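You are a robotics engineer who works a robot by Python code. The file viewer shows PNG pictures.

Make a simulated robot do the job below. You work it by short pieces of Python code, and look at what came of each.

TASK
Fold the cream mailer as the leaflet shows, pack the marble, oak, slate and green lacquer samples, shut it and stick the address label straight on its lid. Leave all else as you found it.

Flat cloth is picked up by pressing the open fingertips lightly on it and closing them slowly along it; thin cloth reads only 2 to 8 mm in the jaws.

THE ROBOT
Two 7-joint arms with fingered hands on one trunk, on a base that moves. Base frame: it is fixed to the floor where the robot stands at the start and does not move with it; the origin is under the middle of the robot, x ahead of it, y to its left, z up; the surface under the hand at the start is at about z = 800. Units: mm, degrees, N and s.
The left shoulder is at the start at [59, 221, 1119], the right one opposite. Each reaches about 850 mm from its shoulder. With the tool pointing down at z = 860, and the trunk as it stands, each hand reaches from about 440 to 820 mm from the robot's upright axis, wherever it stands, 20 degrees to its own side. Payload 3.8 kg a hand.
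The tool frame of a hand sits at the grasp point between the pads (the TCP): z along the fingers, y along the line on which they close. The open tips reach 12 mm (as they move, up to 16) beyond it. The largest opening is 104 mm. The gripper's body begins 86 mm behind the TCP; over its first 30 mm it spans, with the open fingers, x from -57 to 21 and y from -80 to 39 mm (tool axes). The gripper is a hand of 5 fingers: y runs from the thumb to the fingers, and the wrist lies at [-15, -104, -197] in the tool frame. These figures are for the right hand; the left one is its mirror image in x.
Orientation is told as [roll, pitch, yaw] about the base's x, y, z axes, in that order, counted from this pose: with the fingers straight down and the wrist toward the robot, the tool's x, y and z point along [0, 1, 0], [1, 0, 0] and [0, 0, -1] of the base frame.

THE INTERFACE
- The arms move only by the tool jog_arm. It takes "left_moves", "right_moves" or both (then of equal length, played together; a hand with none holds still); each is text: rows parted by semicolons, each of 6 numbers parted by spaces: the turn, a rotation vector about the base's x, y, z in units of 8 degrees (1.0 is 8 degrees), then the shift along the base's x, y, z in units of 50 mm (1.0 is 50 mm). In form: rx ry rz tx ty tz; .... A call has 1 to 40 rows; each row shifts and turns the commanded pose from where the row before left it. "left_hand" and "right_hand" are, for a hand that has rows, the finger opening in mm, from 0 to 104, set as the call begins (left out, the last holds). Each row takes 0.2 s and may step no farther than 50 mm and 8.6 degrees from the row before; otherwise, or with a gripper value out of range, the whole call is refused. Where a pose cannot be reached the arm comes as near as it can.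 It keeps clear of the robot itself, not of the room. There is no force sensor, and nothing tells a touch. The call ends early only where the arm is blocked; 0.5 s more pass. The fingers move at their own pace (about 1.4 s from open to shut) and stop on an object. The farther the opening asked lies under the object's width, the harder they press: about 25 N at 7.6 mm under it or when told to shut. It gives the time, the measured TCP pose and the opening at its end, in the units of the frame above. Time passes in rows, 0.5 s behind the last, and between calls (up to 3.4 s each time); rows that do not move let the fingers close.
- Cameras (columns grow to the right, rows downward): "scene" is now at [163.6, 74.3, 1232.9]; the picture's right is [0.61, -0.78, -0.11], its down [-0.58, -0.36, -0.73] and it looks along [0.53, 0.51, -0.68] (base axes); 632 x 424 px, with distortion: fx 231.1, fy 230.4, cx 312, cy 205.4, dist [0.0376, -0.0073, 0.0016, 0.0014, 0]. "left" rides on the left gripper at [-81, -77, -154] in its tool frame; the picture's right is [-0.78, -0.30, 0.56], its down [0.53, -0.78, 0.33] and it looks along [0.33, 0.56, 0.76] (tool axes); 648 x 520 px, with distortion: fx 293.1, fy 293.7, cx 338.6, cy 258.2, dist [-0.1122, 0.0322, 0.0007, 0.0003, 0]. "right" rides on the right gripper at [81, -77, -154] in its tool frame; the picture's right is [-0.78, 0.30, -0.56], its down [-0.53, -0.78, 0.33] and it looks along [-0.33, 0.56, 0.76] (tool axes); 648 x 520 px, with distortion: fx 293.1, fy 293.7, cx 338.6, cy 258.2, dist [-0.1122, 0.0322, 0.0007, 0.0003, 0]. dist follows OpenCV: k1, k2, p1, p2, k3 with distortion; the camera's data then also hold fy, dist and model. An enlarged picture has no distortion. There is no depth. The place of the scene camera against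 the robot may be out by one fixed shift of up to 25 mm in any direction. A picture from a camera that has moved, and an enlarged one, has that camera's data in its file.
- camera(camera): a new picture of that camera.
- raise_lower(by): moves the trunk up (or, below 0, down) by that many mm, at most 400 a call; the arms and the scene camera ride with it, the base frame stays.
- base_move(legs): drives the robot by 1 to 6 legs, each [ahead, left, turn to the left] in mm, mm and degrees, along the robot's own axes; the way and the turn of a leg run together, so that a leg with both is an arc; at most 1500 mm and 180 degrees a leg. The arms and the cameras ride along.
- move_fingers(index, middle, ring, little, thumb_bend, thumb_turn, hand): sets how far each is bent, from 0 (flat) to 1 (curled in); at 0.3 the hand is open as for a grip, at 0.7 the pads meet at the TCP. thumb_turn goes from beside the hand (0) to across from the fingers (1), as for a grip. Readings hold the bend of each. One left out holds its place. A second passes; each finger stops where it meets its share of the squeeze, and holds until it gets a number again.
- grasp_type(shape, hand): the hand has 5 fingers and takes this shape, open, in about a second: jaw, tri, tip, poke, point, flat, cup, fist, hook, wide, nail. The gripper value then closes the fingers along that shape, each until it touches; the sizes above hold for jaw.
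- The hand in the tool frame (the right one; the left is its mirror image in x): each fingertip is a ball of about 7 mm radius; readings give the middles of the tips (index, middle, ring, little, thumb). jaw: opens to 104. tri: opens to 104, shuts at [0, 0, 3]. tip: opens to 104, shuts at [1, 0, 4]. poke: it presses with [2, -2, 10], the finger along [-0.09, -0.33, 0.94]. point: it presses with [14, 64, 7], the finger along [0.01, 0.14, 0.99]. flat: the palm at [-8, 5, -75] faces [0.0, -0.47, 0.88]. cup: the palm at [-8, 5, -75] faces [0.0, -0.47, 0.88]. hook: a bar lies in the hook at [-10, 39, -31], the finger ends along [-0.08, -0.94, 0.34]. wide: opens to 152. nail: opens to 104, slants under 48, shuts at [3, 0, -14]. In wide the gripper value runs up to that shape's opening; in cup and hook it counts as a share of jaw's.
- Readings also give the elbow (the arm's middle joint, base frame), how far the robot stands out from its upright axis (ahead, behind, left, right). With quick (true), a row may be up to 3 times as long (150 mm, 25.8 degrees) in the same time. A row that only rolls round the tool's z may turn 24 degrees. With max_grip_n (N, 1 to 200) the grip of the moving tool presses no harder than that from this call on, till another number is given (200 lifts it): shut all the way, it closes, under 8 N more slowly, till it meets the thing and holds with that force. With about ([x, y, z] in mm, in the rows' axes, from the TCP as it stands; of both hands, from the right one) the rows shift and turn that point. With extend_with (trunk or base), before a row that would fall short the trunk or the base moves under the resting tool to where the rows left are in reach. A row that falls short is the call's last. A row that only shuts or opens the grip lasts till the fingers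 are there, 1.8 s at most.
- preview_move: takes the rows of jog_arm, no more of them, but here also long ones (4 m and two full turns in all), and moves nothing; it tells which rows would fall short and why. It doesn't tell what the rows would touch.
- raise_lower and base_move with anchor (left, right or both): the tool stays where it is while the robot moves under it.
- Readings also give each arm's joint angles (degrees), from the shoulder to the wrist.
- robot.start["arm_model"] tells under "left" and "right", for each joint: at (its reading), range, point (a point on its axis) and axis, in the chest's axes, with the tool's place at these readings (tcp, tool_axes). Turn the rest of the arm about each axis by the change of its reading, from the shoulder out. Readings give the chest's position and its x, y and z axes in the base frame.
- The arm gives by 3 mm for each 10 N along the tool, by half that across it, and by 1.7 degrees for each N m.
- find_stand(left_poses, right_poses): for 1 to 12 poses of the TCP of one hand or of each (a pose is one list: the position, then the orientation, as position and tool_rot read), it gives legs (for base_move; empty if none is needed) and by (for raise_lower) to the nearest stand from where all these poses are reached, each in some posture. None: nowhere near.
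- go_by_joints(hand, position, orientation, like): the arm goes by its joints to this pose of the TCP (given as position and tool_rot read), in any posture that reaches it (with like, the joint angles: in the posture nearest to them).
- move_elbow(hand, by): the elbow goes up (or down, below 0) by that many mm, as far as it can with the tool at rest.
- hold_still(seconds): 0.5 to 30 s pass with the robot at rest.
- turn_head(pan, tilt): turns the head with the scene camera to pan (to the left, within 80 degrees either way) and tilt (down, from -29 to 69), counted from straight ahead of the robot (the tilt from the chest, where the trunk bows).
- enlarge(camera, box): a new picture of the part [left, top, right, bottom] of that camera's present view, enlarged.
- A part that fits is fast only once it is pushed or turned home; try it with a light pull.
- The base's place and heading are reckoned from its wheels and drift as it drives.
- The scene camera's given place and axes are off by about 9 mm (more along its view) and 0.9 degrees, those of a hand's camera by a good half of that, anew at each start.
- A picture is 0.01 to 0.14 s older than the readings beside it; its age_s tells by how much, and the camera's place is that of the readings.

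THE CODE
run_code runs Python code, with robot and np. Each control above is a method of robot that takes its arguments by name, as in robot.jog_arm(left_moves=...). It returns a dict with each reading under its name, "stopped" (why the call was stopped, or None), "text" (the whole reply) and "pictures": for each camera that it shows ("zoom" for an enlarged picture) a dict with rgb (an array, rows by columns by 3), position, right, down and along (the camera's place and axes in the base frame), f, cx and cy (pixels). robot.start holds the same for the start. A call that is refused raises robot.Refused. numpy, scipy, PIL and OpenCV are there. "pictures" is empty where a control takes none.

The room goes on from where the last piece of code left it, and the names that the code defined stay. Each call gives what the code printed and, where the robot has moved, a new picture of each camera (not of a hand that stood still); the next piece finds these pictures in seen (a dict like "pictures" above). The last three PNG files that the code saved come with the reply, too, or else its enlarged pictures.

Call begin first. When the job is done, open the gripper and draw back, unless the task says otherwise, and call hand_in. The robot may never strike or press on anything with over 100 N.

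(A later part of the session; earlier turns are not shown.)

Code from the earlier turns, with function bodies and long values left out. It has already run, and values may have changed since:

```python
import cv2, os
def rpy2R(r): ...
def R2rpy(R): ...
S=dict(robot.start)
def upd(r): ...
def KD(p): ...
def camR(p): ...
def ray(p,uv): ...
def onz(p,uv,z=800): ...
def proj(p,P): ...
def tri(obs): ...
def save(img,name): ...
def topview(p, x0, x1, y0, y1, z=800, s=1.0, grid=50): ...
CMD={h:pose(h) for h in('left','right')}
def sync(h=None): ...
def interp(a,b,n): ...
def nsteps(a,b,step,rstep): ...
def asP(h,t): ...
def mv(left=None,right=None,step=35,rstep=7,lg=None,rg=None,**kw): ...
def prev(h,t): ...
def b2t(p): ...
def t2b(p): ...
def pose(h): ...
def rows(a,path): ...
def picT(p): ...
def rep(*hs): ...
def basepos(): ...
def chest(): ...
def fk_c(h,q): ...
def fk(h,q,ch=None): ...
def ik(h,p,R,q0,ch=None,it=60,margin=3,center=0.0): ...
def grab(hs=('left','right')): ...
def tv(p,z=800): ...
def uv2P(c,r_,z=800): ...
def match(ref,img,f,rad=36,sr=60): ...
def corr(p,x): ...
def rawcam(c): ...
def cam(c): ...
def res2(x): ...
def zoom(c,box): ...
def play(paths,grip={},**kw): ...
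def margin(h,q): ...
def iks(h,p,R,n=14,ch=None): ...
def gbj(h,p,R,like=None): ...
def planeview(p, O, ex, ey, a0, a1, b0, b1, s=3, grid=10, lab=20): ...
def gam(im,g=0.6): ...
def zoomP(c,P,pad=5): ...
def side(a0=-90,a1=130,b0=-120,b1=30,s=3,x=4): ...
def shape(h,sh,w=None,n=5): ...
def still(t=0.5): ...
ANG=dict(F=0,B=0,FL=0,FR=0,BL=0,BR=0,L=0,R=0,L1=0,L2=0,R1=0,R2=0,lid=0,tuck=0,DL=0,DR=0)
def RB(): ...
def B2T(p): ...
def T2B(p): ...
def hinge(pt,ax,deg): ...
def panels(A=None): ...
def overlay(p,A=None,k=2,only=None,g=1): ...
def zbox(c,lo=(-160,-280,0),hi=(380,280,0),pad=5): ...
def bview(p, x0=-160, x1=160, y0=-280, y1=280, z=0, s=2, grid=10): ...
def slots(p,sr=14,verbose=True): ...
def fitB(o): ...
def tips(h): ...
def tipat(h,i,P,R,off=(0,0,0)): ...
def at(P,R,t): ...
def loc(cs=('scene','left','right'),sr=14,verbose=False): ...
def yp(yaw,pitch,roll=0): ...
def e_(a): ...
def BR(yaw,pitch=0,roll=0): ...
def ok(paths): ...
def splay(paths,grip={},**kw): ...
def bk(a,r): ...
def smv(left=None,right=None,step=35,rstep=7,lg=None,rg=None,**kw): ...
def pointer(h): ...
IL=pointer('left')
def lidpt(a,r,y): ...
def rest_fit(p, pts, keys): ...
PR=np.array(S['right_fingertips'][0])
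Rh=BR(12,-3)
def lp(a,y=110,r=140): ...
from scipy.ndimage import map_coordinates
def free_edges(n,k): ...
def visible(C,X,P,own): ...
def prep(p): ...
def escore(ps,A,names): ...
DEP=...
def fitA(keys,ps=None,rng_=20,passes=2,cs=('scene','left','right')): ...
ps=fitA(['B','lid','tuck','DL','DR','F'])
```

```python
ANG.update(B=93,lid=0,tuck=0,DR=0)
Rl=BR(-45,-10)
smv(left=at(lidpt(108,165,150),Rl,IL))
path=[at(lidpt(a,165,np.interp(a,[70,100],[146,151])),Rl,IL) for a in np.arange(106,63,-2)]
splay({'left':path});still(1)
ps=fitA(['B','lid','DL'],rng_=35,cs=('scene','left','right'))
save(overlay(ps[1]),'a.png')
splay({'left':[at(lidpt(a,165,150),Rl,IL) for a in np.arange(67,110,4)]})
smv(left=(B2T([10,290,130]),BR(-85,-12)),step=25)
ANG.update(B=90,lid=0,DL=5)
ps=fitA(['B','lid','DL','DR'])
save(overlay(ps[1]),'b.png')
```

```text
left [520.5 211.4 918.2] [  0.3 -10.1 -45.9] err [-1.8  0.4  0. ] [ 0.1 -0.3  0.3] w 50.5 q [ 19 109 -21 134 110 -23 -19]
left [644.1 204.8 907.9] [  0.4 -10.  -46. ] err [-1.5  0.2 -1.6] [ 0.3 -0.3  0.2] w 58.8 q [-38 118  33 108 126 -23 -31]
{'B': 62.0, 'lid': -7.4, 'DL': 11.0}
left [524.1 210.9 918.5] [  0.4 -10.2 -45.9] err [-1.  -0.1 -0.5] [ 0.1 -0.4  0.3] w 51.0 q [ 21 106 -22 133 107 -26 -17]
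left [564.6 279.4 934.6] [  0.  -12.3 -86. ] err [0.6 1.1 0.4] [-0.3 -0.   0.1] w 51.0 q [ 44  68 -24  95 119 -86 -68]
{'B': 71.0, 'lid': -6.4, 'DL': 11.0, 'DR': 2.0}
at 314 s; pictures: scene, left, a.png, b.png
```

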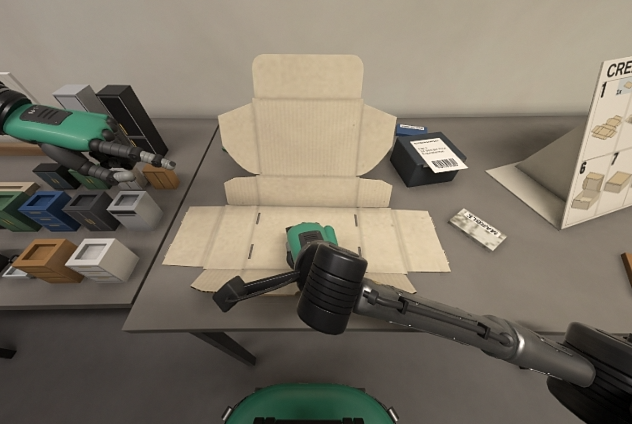

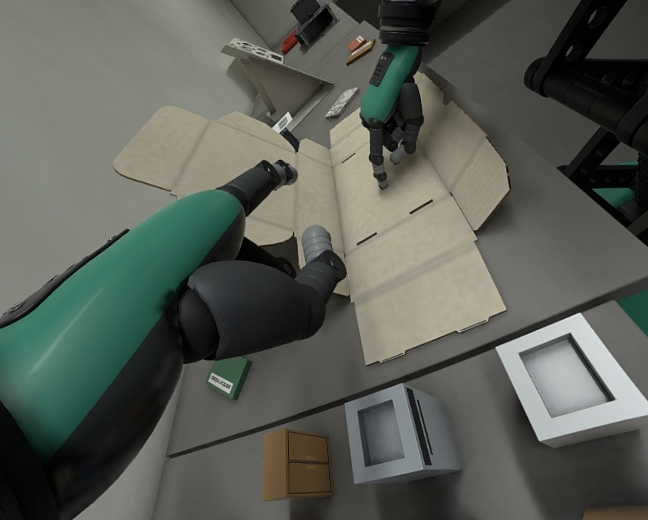

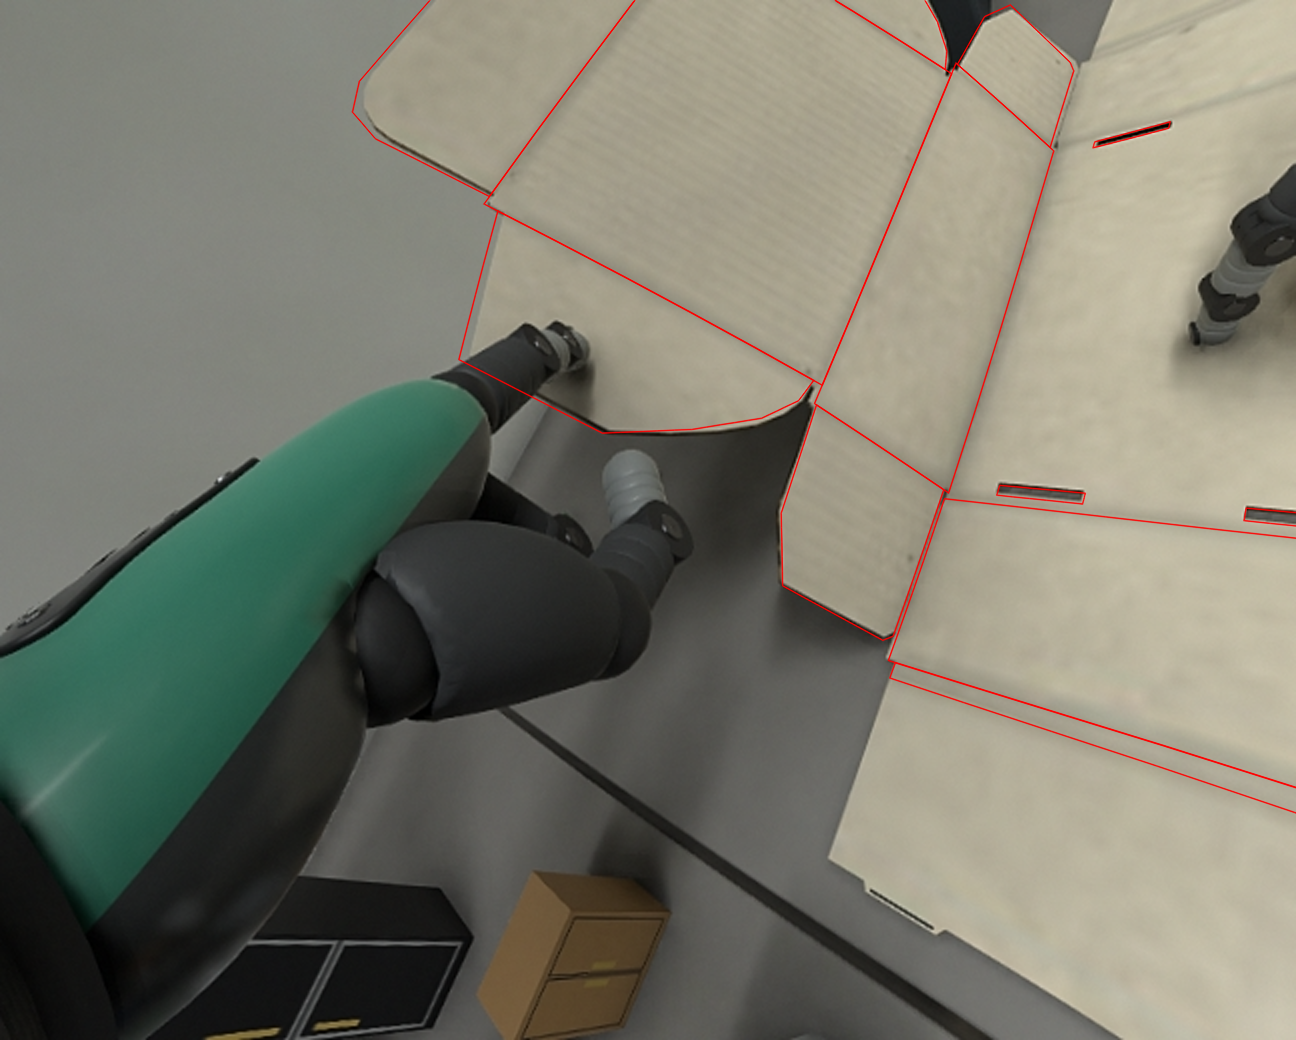

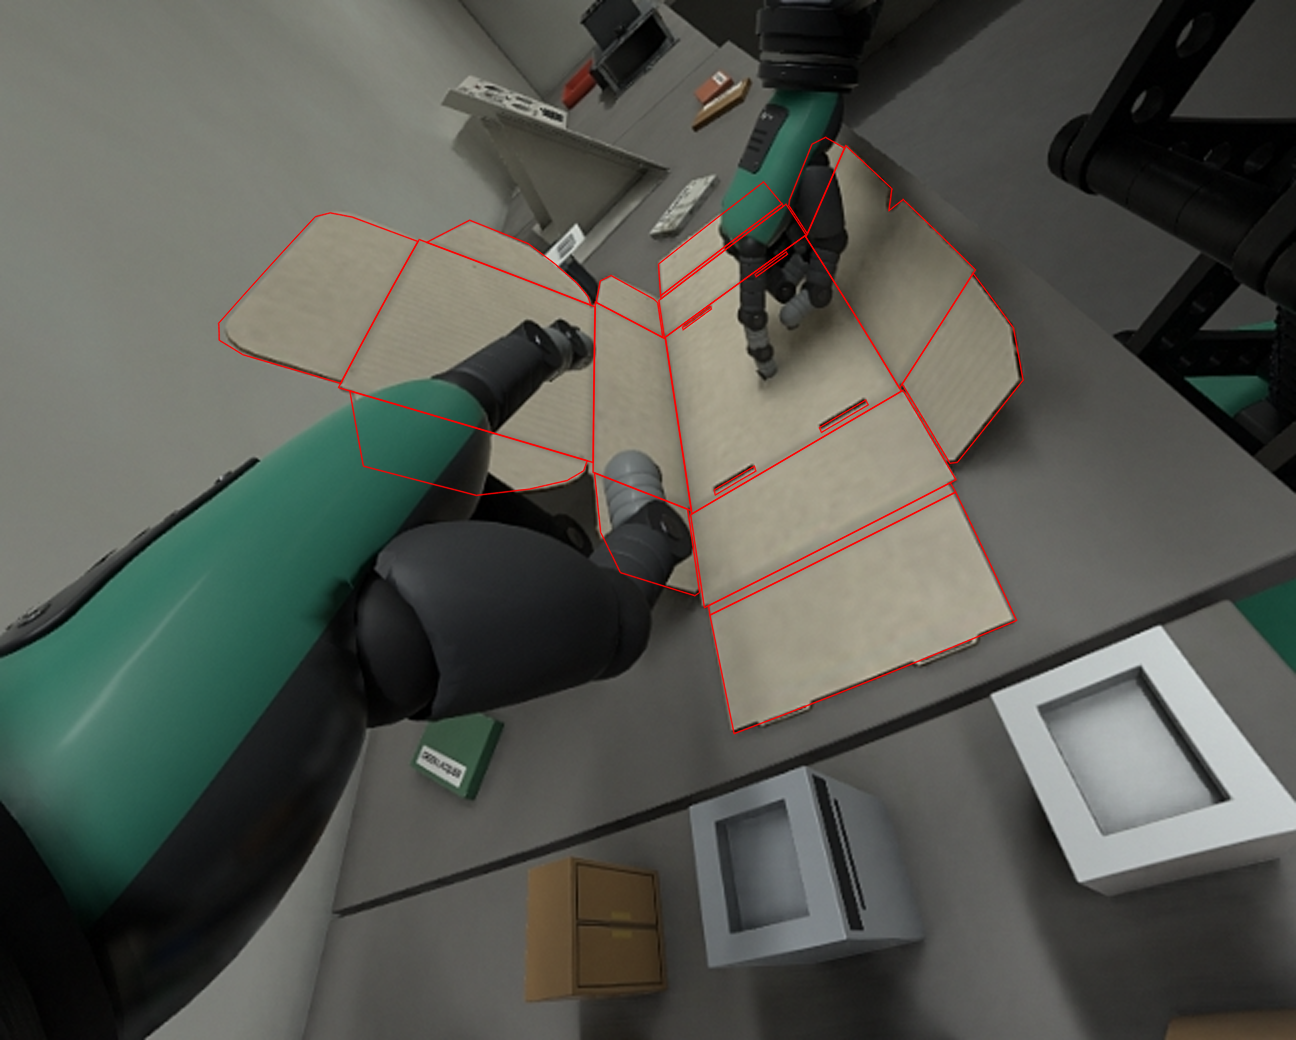

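```python
smv(right=at(B2T([-8,0,100]),BR(20),PR),step=15)
smv(right=(B2T([-50,-170,150]),BR(40)),left=(B2T([0,200,160]),BR(-60)))
r=upd(robot.base_move(legs=[[-75,0,0]])); sync(); print(basepos())
shape('left','jaw',90)
def thumbhook(h,w=44):
    shape(h,'nail',w);upd(robot.move_fingers(index=1.0,hand=h));still(1);print(S[h+'_fingertips'],S[h+'_bend']);return np.array(S[h+'_fingertips'][4])
TH0=thumbhook('right')
smv(left=(B2T([15,42,110]),BR(-78)),right=(B2T([-110,-160,130]),BR(30)))
loc(verbose=True)
smv(left=(B2T([14,42,25]),BR(-78)))
smv(left=(B2T([14,42,4.5]),BR(-78)),step=5)
```

```text
right [483.7 -45.  905. ] [ 0.   0.  18.7] err [-1.9 -0.   0.5] [-0.   0.  -0.2] w 0.0 q [  48   30  -50  140   28 -105   51]
left [551.2 189.9 964.1] [  0.2  -0.2 -61. ] err [-1.   1.4 -0.1] [-0.1 -0.3  0.1] w 51.0 q [ 53  68 -30 120  95 -76 -18]
right [ 494.9 -180.5  955.4] [-0.2  0.1 38.9] err [-0.1  0.   1.2] [-0.2 -0.   0. ] w 0.0 q [ 33  58 -11 141  70 -86  16]
[ 23.3 -14.3  -0.1]
[[4.9, -9.8, -53.3], [-7.8, -4.4, -47.6], [-25.1, -6.4, -55.0], [-35.7, -8.3, -61.4], [1.3, -30.0, -15.5]] [0.97, 0.93, 0.95, 0.96, 0.4, 1.0]
left [562.9  29.9 916. ] [  0.4   0.1 -79.2] err [-1.2 -0.3  1.8] [ 0.2 -0.4 -0.1] w 90.3 q [ 69  31 -48  92  81 -81 -31]
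right [ 434.1 -167.5  934.7] [-0.4 -0.1 29. ] err [-1.1  1.8  0.5] [-0.3 -0.3  0.1] w 34.2 q [ 35  55 -19 142  58 -88  27]
(40, 106.3) 0.91 [ 39.6 107.2]
(40, -106.3) 0.92 [  38.4 -104.9]
(-40, 106.3) 0.91 [-40.9 107.7]
(-40, -106.3) 0.92 [ -42.1 -104.4]
(40, 106.3) 0.74 [ 39.4 105.7]
(40, -106.3) 0.93 [  37.6 -106.4]
(-40, 106.3) 0.9 [-41.4 106.2]
(-40, -106.3) 0.92 [ -42.9 -105.9]
(40, 106.3) 0.93 [ 38.4 105.9]
(40, -106.3) 0.94 [  36.6 -106.4]
(-40, 106.3) 0.94 [-42.1 106.4]
(-40, -106.3) 0.93 [ -43.6 -105.7]
box [546.4 -10.9  -1.5] res 1.1
left [561.5  30.2 830.5] [  0.1   0.1 -79.6] err [ 0.1 -0.5  1.3] [ 0.1 -0.1 -0.1] w 90.3 q [ 61  31 -50  90  78 -74 -37]
left [560.1  29.8 813.9] [  0.6  -0.5 -79.6] err [-1.4 -0.9  5.2] [-0.4 -0.7 -0.1] w 89.5 q [ 59  31 -52  89  78 -71 -39]
at 332 s; pictures: scene, right, left, 448_zoom.png, 450_zoom.png, 452_zoom.png
```

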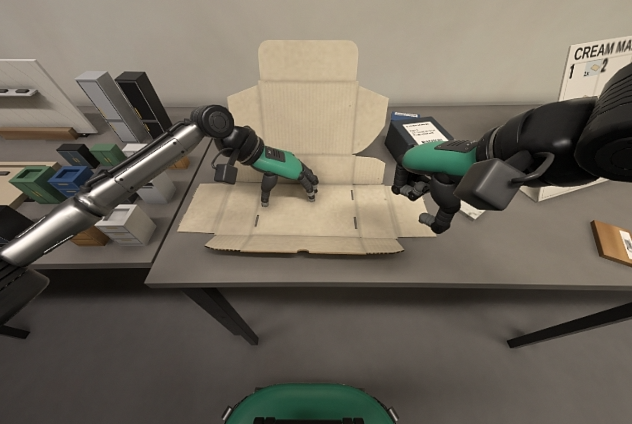

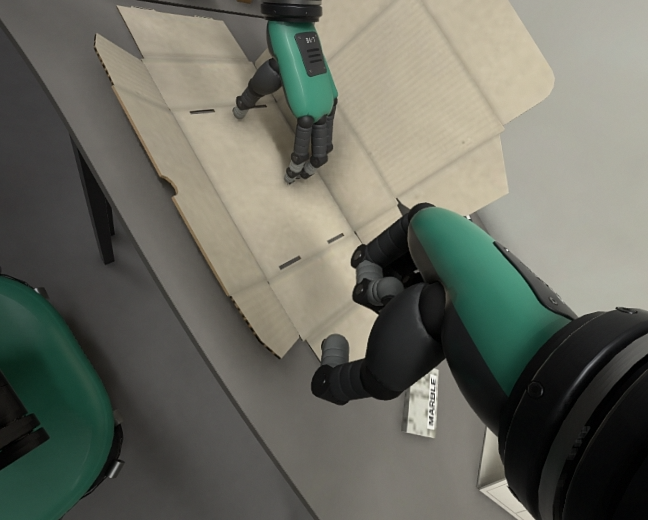

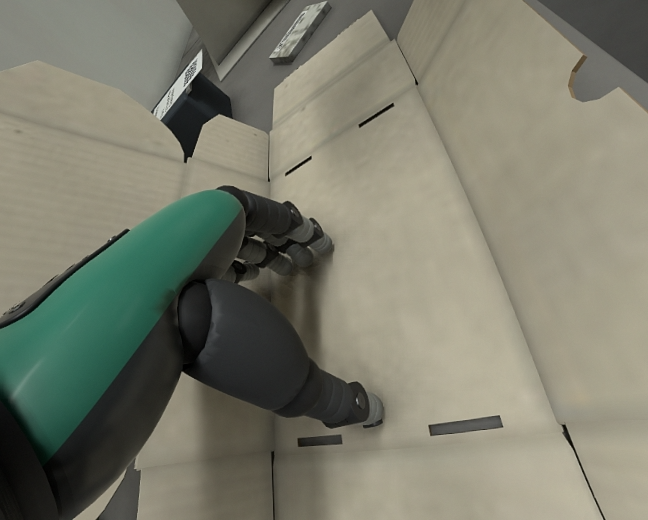

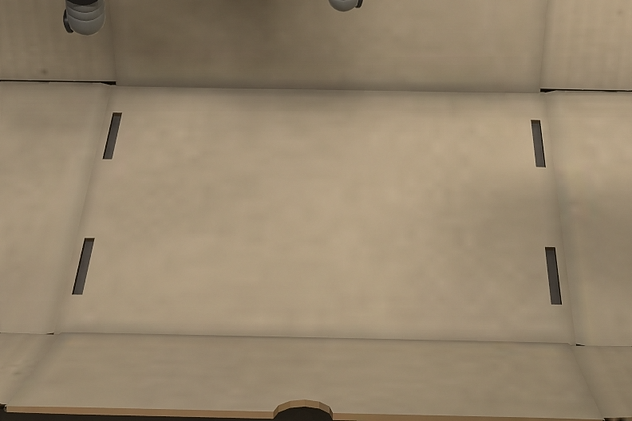

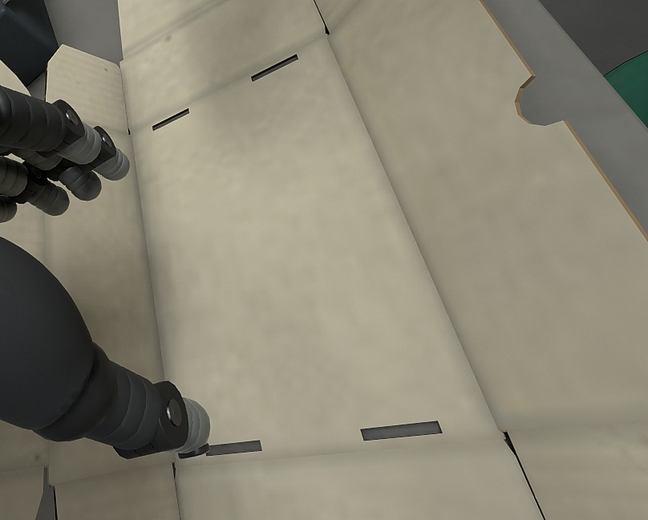

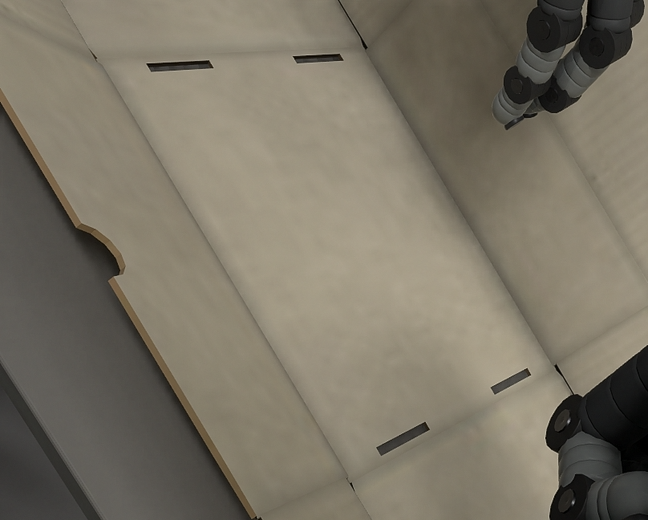

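```python
Rn=BR(12)
smv(right=at(B2T([-160,-68,75]),Rn,TH0))
smv(right=at(B2T([-158,-68,42]),Rn,TH0),step=10)
smv(right=at(B2T([-143,-68,31]),Rn,TH0),step=6)
smv(right=at(B2T([-131,-68,25]),Rn,TH0),step=5)
def fp(a,r=60): return at(B2T([-76-r*np.cos(np.radians(a)),-68,-1.5+r*np.sin(np.radians(a))]),Rn,TH0)
splay({'right':[fp(a) for a in np.arange(27,83,2.5)]});rep('left')
ANG['F']=90
save(overlay(cam('left')),'a.png')
```

```text
right [411.4 -68.6 864.2] [-0.3  0.  10.6] err [-3.   2.   0.5] [-0.3 -0.1  0.1] w 34.7 q [  40   34  -50  140   19 -102   54]
right [414.1 -69.3 831.7] [-0.1  0.  10.6] err [-2.3  1.4  1. ] [-0.1 -0.   0.1] w 34.7 q [ 36  36 -52 138  16 -96  54]
right [429.7 -69.7 820.5] [-0.1  0.  10.6] err [-1.8  1.3  0.8] [-0.1 -0.   0.1] w 34.7 q [ 36  36 -52 135  16 -93  53]
right [440.6 -70.4 815.2] [-0.1  0.  10.6] err [-2.8  0.9  1.5] [-0.1 -0.   0.1] w 34.7 q [ 36  36 -52 132  16 -91  52]
right [488.6 -73.1 846.5] [-0.1 -0.2 10.7] err [-1.4 -0.6 -0.1] [-0.1 -0.2  0.2] w 35.9 q [ 44  33 -48 126  23 -93  48]
left [562.   29.9 815. ] [  0.5  -0.3 -79.4] err [ 0.5 -0.8  6.3] [-0.2 -0.5  0.1] w 91.9 q [ 60  31 -52  89  78 -71 -38]
at 343 s; pictures: scene, right, a.png
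```

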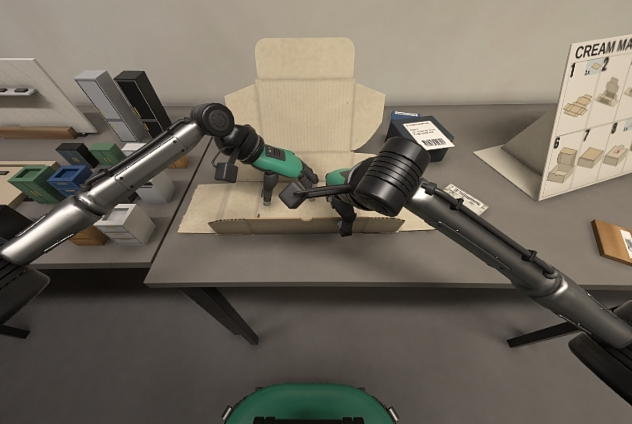

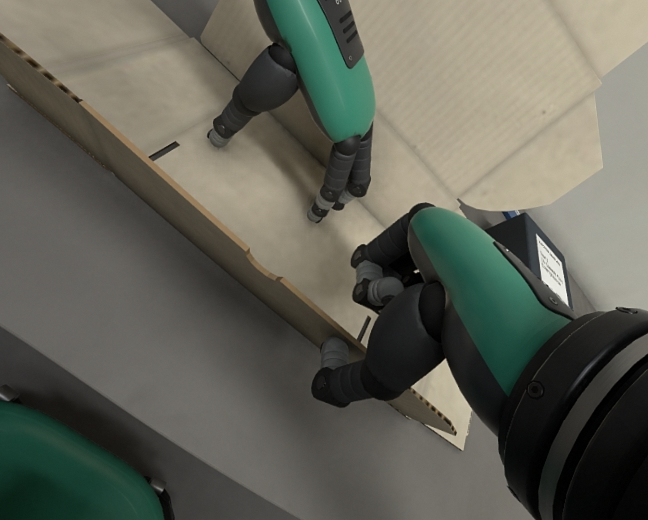

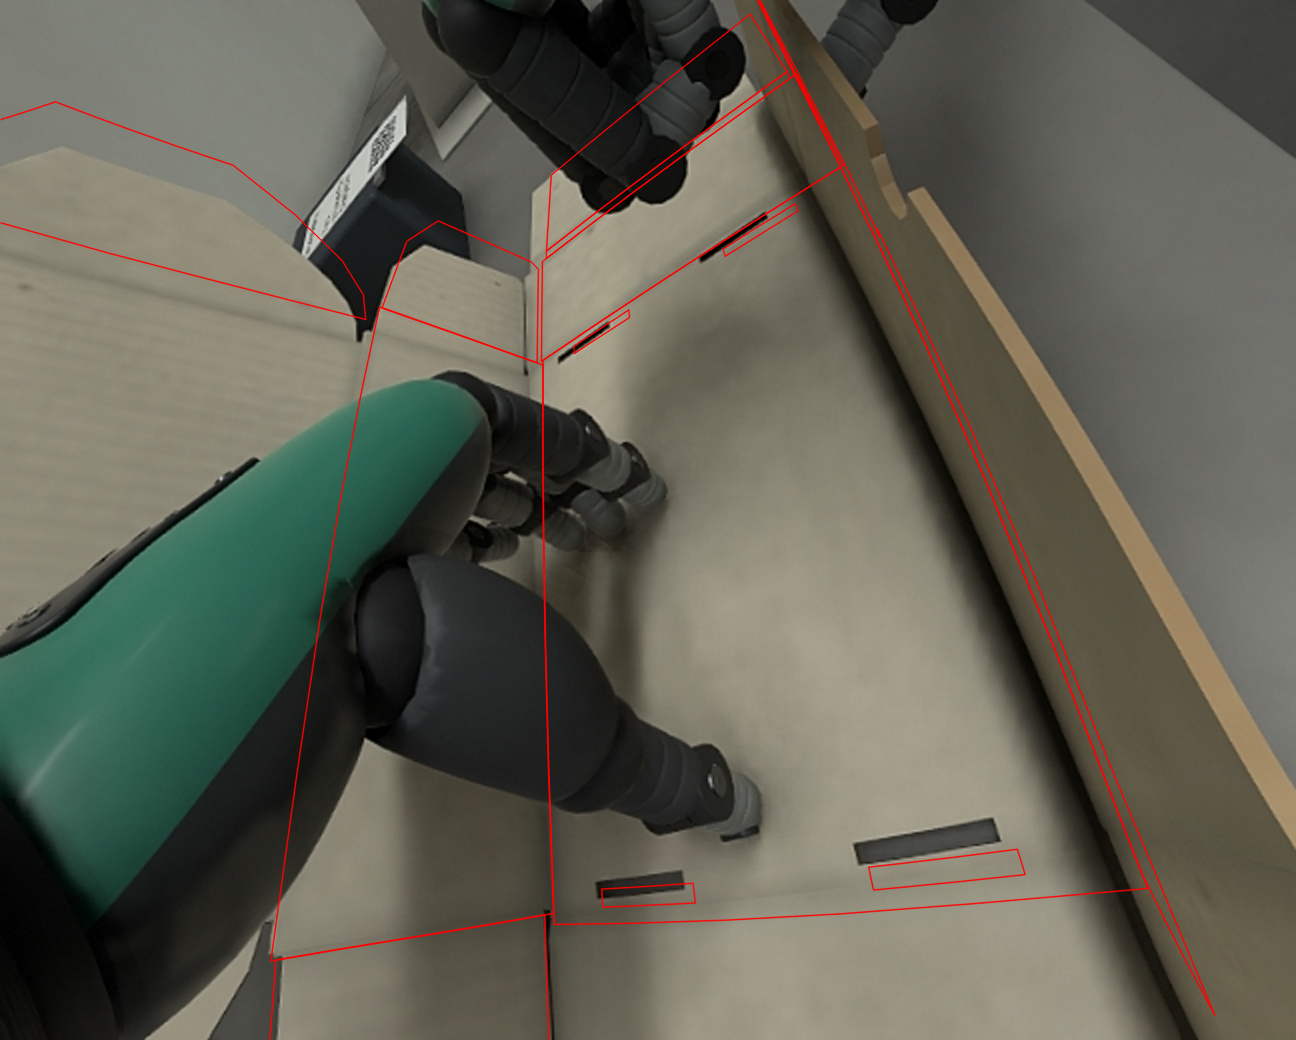

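```python
loc(verbose=True)
fitA(['F'],rng_=15)
c=T2B(CMD['right'][0]+Rn@TH0);a0=np.degrees(np.arctan2(c[2]+1.5,-76-c[0]));print(c,a0)
def fp(a,r=60): return at(B2T([-76-r*np.cos(np.radians(a)),c[1],-1.5+r*np.sin(np.radians(a))]),Rn,TH0)
splay({'right':[fp(a) for a in np.arange(a0+2,105,2.5)]});rep('left')
loc(verbose=True)
ANG['F']=112
ps=fitA(['F'],rng_=15)
save(overlay(ps[1]),'a.png')
```

```text
(40, 106.3) 0.48 [ 42.6 106.9]
(40, -106.3) 0.32 [  55.9 -108.2]
(-40, 106.3) 0.44 [-37.6 104.2]
(-40, -106.3) 0.33 [-56.1 -93.9]
(40, 106.3) 0.83 [ 42.6 103.9]
(40, -106.3) 0.89 [  50.9 -106.7]
(-40, 106.3) 0.87 [-37.4 100.7]
(-40, -106.3) 0.9 [ -28.9 -111.2]
(40, 106.3) 0.48 [26.9 89.7]
(40, -106.3) 0.33 [  49.9 -100.7]
(-40, 106.3) 0.79 [-33.9 101.9]
(-40, -106.3) 0.6 [ -30.6 -109.9]
box [553.7 -14.3   0.6] res 2.45
{'F': 78.0}
[-94.  -61.5  57.9] 73.1351609093832
right [518.  -71.9 846.7] [ 0.   0.  10.7] err [-3.2  0.3  1. ] [0.  0.  0.2] w 35.9 q [ 47  30 -48 120  24 -91  45]
left [559.5  29.2 814.4] [  0.6  -0.7 -79.3] err [-2.  -1.5  5.7] [-0.6 -0.7  0.2] w 88.3 q [ 60  31 -52  89  78 -71 -39]
(40, 106.3) 0.49 [25.4 95.2]
(40, -106.3) 0.37 [ 34.4 -95.2]
(-40, 106.3) 0.35 [-35.4 122.7]
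(-40, -106.3) 0.27 [ -31.4 -120.2]
(40, 106.3) 0.86 [ 38.9 106.7]
(40, -106.3) 0.93 [  45.1 -104.4]
(-40, 106.3) 0.47 [-41.1 104.4]
(-40, -106.3) 0.57 [ -34.6 -106.9]
(40, 106.3) 0.31 [23.9 99.4]
(40, -106.3) 0.35 [ 24.1 -89.9]
(-40, 106.3) 0.19 [-33.9 101.4]
(-40, -106.3) 0.26 [-27.9 -97.2]
box [555.8 -14.4   2.3] res 0.7
{'F': 104.0}
at 345 s; pictures: scene, right, left, a.png
```

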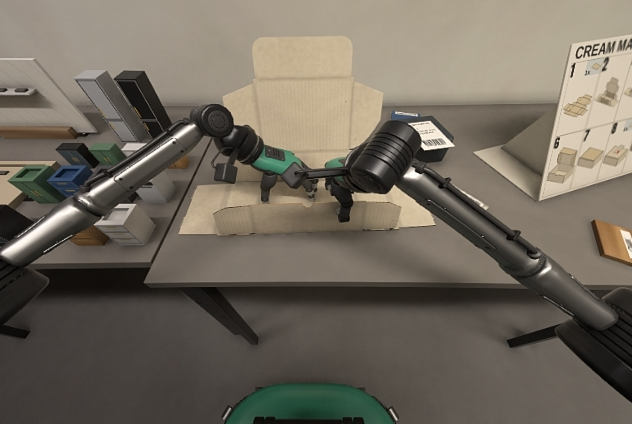

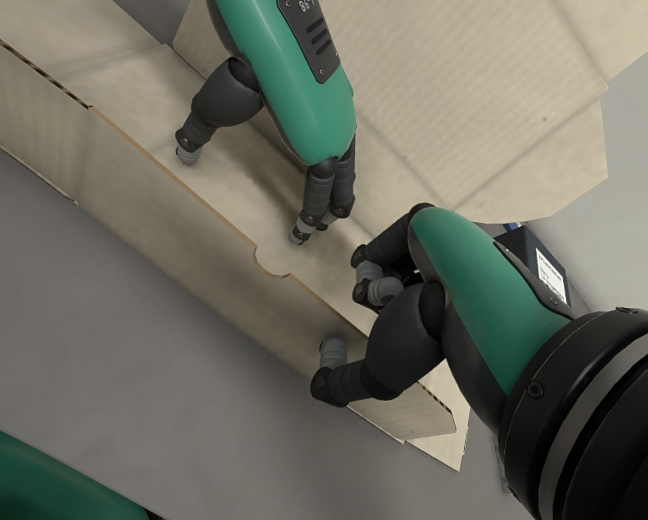

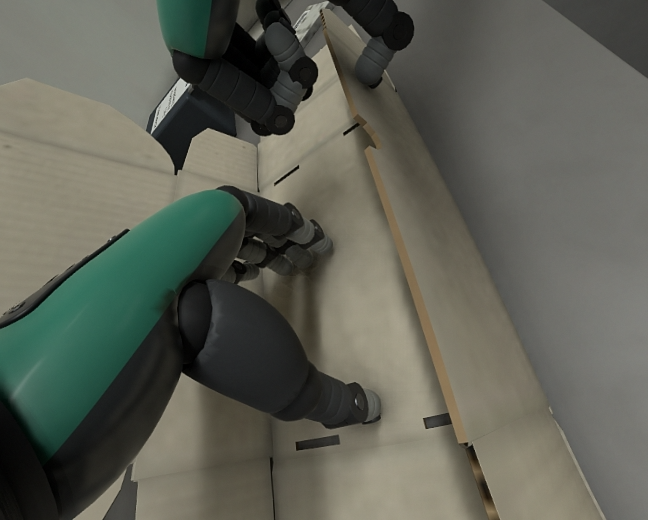

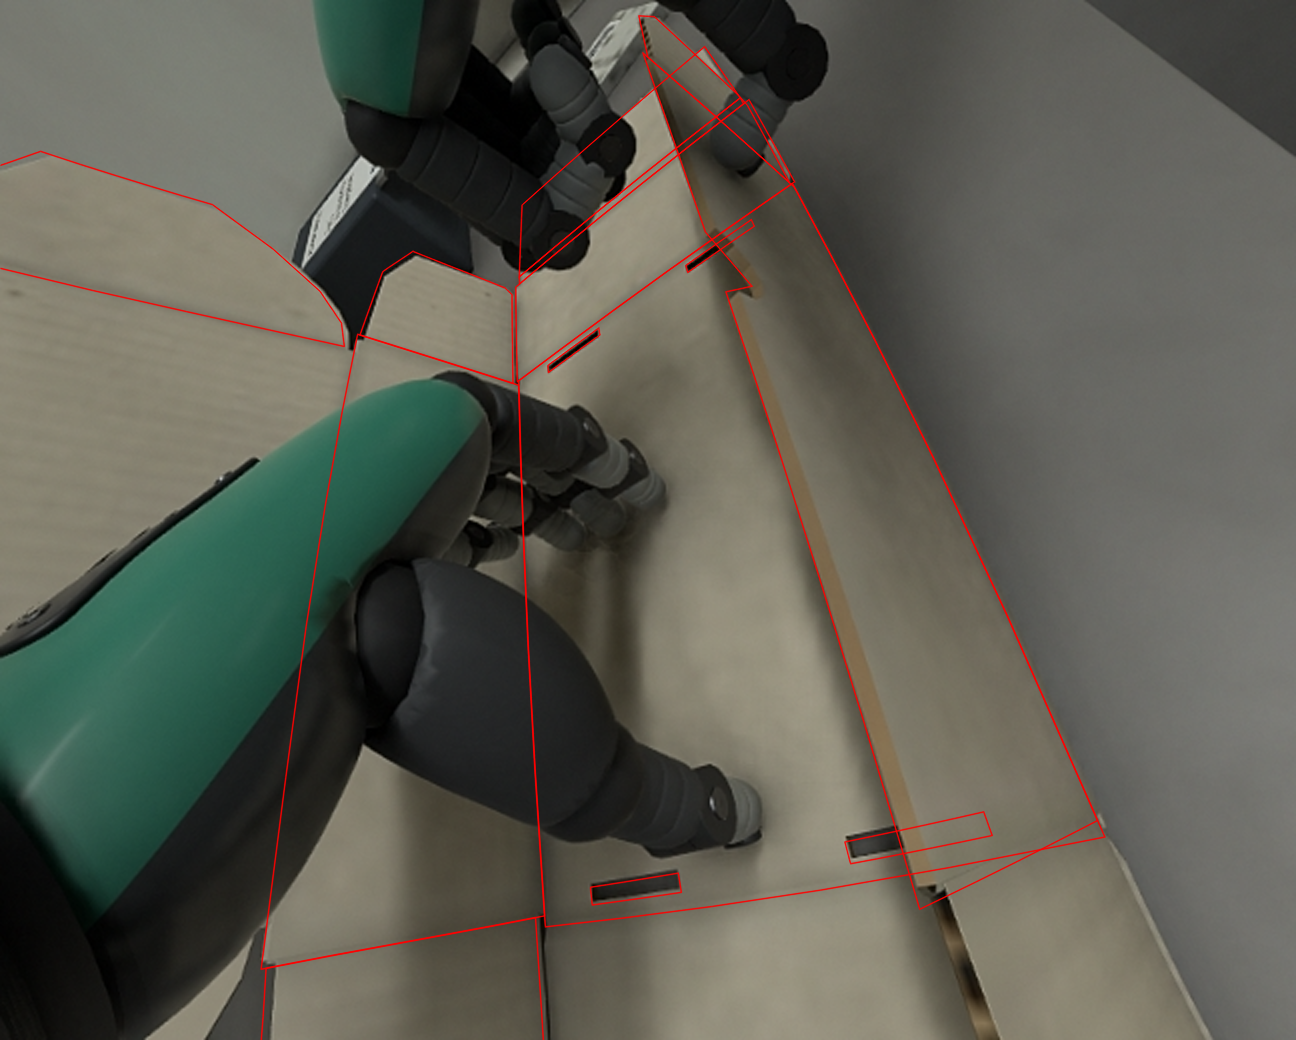

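```python
c=T2B(CMD['right'][0]+Rn@TH0);a0=np.degrees(np.arctan2(c[2]+1.5,-76-c[0]));print(c,a0)
def fp(a,r=60): return at(B2T([-76-r*np.cos(np.radians(a)),c[1],-1.5+r*np.sin(np.radians(a))]),Rn,TH0)
splay({'right':[fp(a) for a in np.arange(a0+2,a0+15,2)]});rep('left')
loc(('right',));ANG['F']=116
ps=fitA(['F'],rng_=10)
splay({'right':[fp(a) for a in np.arange(a0+10,62,-4)]})
smv(right=at(B2T([-120,-68,110]),Rn,TH0),step=15)
smv(right=at(B2T([-110,-220,110]),BR(45),TH0))
loc();ANG['F']=90
ps=fitA(['F','FL','FR','B','lid'],rng_=12)
save(overlay(ps[2]),'a.png')
```

```text
[-66.7 -59.5  57. ] 99.04282403517723
right [534.5 -71.1 844.8] [-0.1  0.  10.7] err [-0.9  0.5  2.4] [-0.1 -0.   0.2] w 35.6 q [ 48  29 -48 116  24 -89  44]
left [559.2  29.1 814.4] [  0.5  -0.7 -79.4] err [-2.3 -1.6  5.7] [-0.6 -0.6  0.1] w 88.9 q [ 59  31 -52  89  78 -71 -39]
no fix []
{'F': 120.0}
right [486.  -72.5 841.5] [-0.1  0.  10.5] err [-0.6  1.1 -0.1] [-0.1 -0.  -0. ] w 34.8 q [ 43  33 -48 126  22 -93  48]
right [466.4 -82.8 899.6] [-0.1 -0.1 10.5] err [-1.8  0.1  0.9] [-0.1 -0.1 -0. ] w 34.8 q [  47   33  -44  132   28 -102   49]
right [ 475.1 -217.5  901. ] [-0.3 -0.2 47.4] err [-0.7 -0.1  2.3] [-0.1 -0.4  0.1] w 34.8 q [ 30  62 -16 126  75 -73  -6]
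box [559.  -14.7   3.5] res 2.47
{'F': 76.0, 'FL': -1.0, 'FR': 1.0, 'B': 74.0, 'lid': -8.4}
at 353 s; pictures: scene, right, a.png
```

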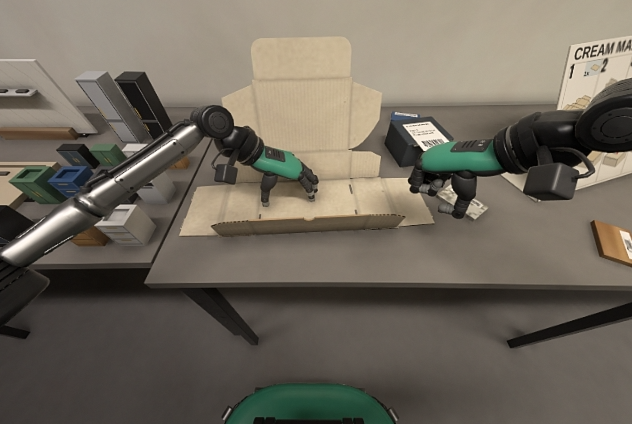

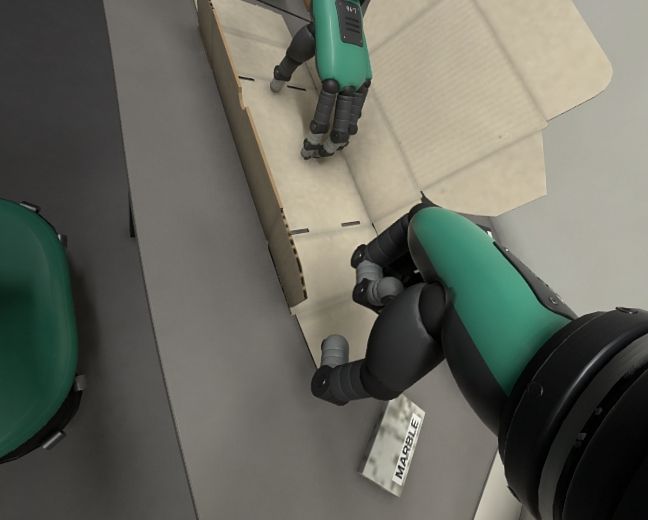

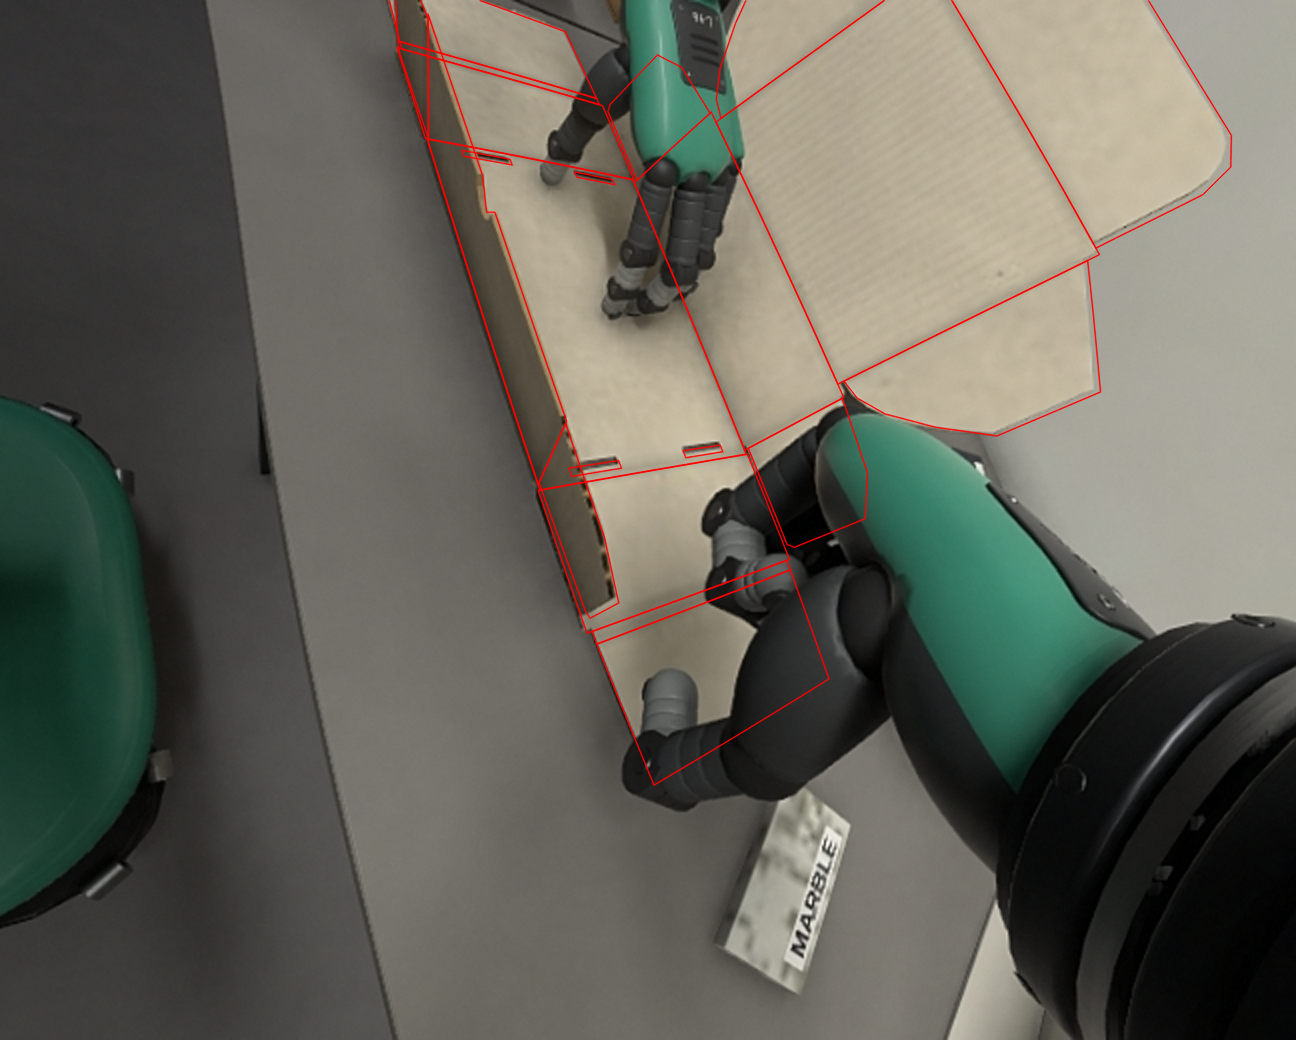

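```python
smv(left=(CMD['left'][0]+[0,0,18],None),step=6)
smv(left=(B2T([18,40,25]),BR(-82)),step=10)
loc()
smv(left=(B2T([18,40,3.5]),BR(-82)),step=5)
Rn=BR(8)
smv(right=at(B2T([-120,-62,100]),Rn,TH0))
def fp(a,r=62): return at(B2T([-76-r*np.cos(np.radians(a)),-62,-1.5+r*np.sin(np.radians(a))]),Rn,TH0)
smv(right=fp(58),step=12)
splay({'right':[fp(a) for a in np.arange(61,120,2.5)]});rep('left')
still(3)
loc(('right','left'),verbose=True);ANG['F']=122
ps=fitA(['F'],rng_=10);save(overlay(ps[1]),'a.png')
```

```text
left [560.5  30.3 827.7] [  0.1  -0.1 -79.5] err [-0.9 -0.4  1. ] [-0.1 -0.1 -0. ] w 90.2 q [ 61  31 -51  90  78 -73 -38]
left [574.3  26.  829.1] [ -0.1   0.2 -78.5] err [-0.2 -0.3 -0.1] [0.2 0.1 0. ] w 90.2 q [ 62  29 -51  86  78 -73 -38]
box [557.9 -14.6   3.5] res 2.35
left [571.3  25.8 814. ] [  0.3  -0.9 -78.6] err [-2.1 -0.7  6.3] [-0.8 -0.5 -0.1] w 89.7 q [ 60  29 -52  85  77 -71 -39]
right [469.7 -79.1 888.5] [-0.3  0.2 11.4] err [-1.8 -0.1 -0.2] [-0.3  0.1 -0.1] w 34.8 q [  46   33  -45  131   27 -100   48]
right [481.9 -77.7 840.3] [-0.3  0.2 11.5] err [-0.8  0.7  0.5] [-0.3  0.1  0. ] w 34.8 q [ 42  34 -48 127  22 -92  47]
right [543.1 -75.9 843.2] [-0.3  0.2 11.5] err [-1.9 -1.3  1.5] [-0.3  0.1  0. ] w 35.9 q [ 49  30 -47 114  26 -87  42]
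left [571.7  26.2 814.2] [  0.4  -0.8 -78.4] err [-1.7 -0.3  6.5] [-0.7 -0.6  0.1] w 90.7 q [ 60  29 -52  86  77 -71 -39]
(40, 106.3) 0.45 [30.4 96.2]
(40, -106.3) 0.4 [ 38.6 -90.2]
(-40, 106.3) 0.4 [-28.1 114.7]
(-40, -106.3) 0.32 [-46.6 -97.9]
(40, 106.3) 0.87 [ 40.9 105.7]
(40, -106.3) 0.96 [  42.4 -105.4]
(-40, 106.3) 0.55 [-36.6 111.4]
(-40, -106.3) 0.33 [ -35.9 -105.4]
box [559.5 -14.6   3.9] res 0.75
{'F': 126.0}
at 368 s; pictures: scene, right, left, a.png
```

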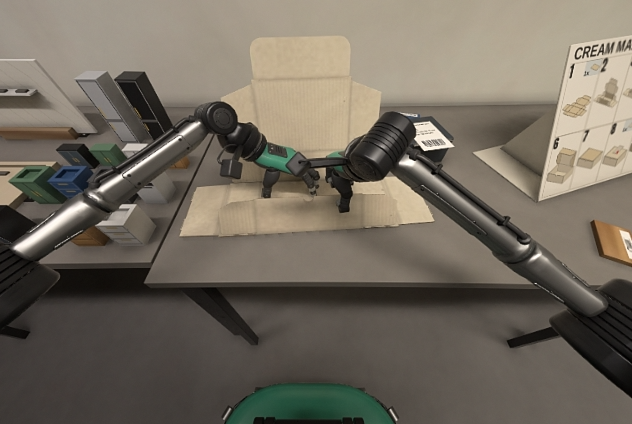

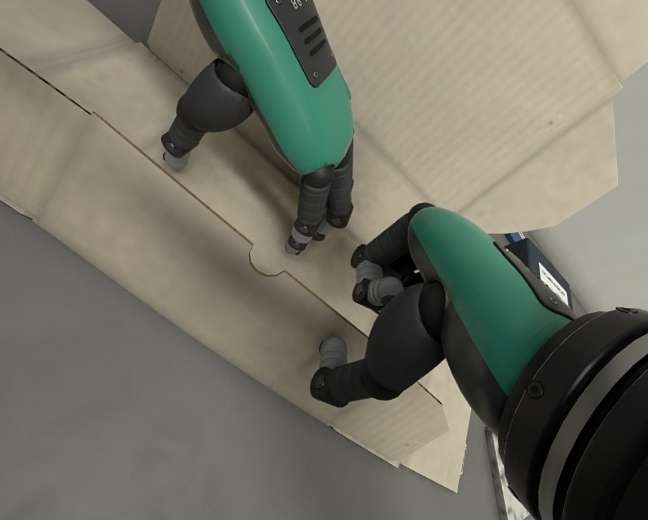

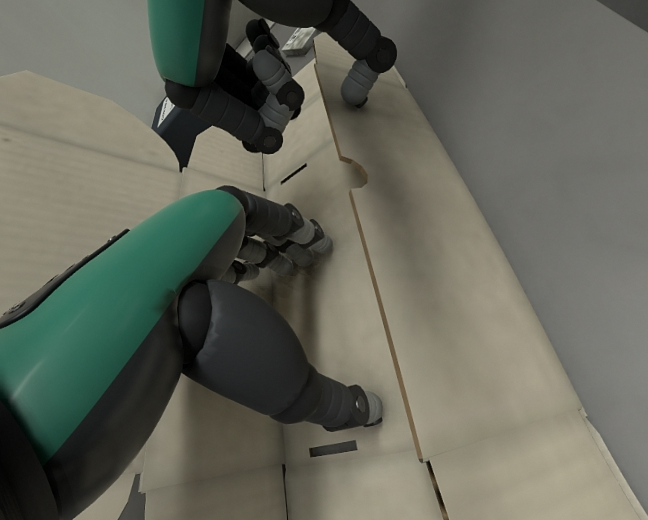

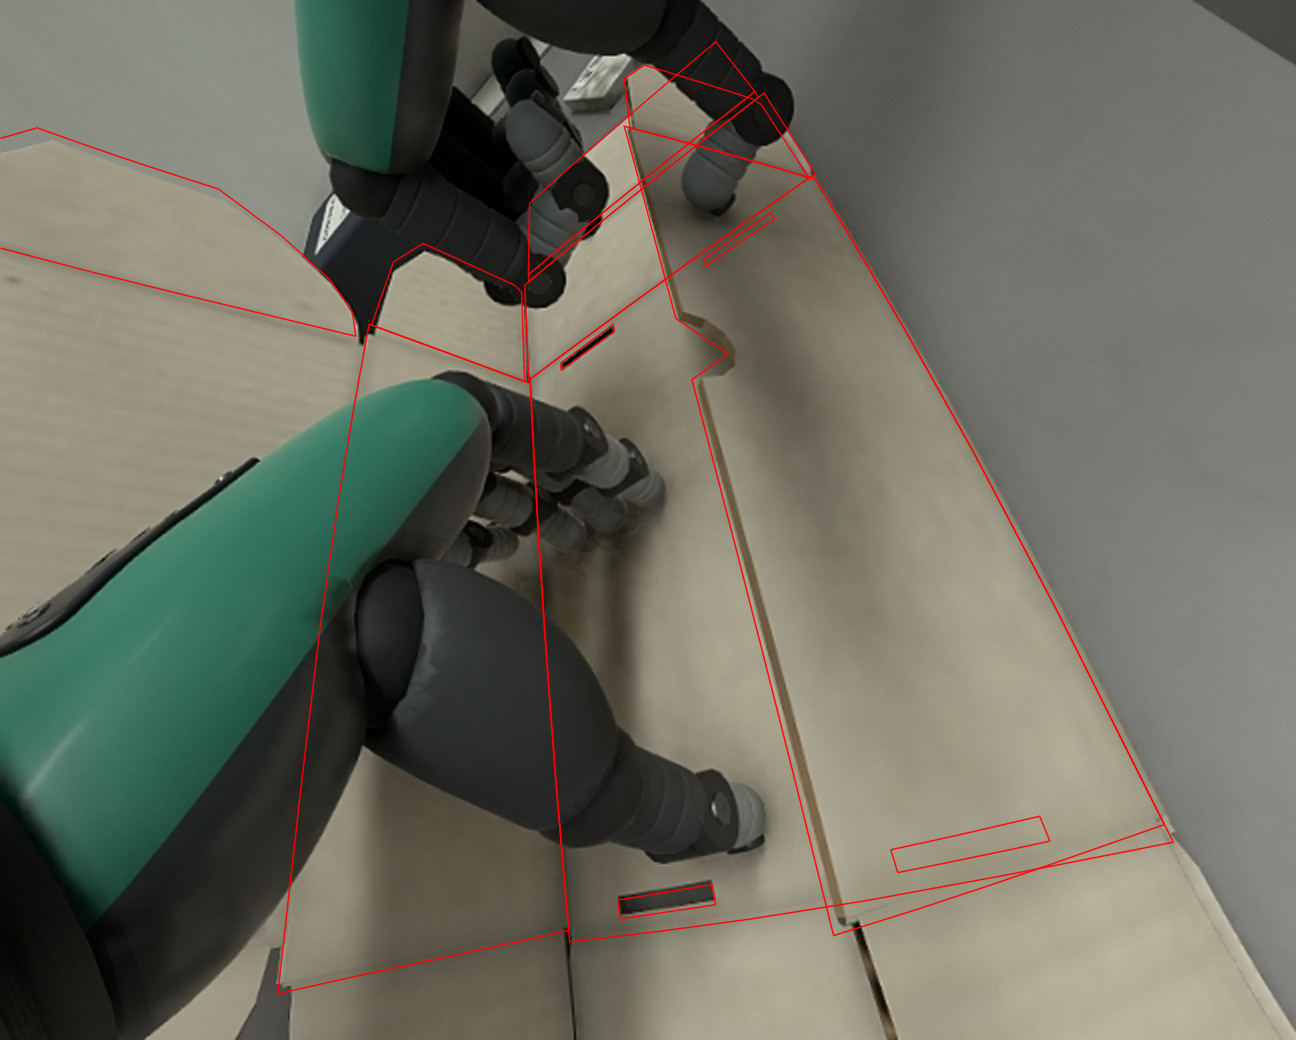

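```python
splay({'right':[fp(a) for a in np.arange(116,58,-3)]})
smv(right=at(B2T([-120,-68,110]),Rn,TH0),step=15)
smv(right=at(B2T([-110,-220,110]),BR(55),TH0))
loc();ANG['F']=88
ps=fitA(['F','FL','FR','B','lid'],rng_=12)
still(8);ps=fitA(['F','B'],rng_=6)
save(overlay(ps[2]),'a.png')
```

```text
right [485.5 -79.5 841.2] [-0.2  0.  11.6] err [-0.2 -0.4  0.9] [-0.2 -0.   0.1] w 35.3 q [ 42  34 -48 126  23 -91  47]
right [474.6 -86.7 899. ] [-0.2  0.1 11.6] err [ 0.5 -0.8  0.3] [-0.2  0.1  0.1] w 34.0 q [  48   34  -44  131   30 -100   47]
right [ 481.7 -217.6  898.6] [-0.4  0.  58.7] err [ 0.3 -1.  -0.1] [-0.2 -0.3 -0.2] w 34.0 q [ 35  60 -19 120  82 -76 -20]
box [560.4 -16.1   4.2] res 3.13
{'F': 83.0, 'FL': -1.0, 'FR': 1.0, 'B': 74.0, 'lid': -8.6}
{'F': 83.0, 'B': 73.0}
at 385 s; pictures: scene, right, a.png
```

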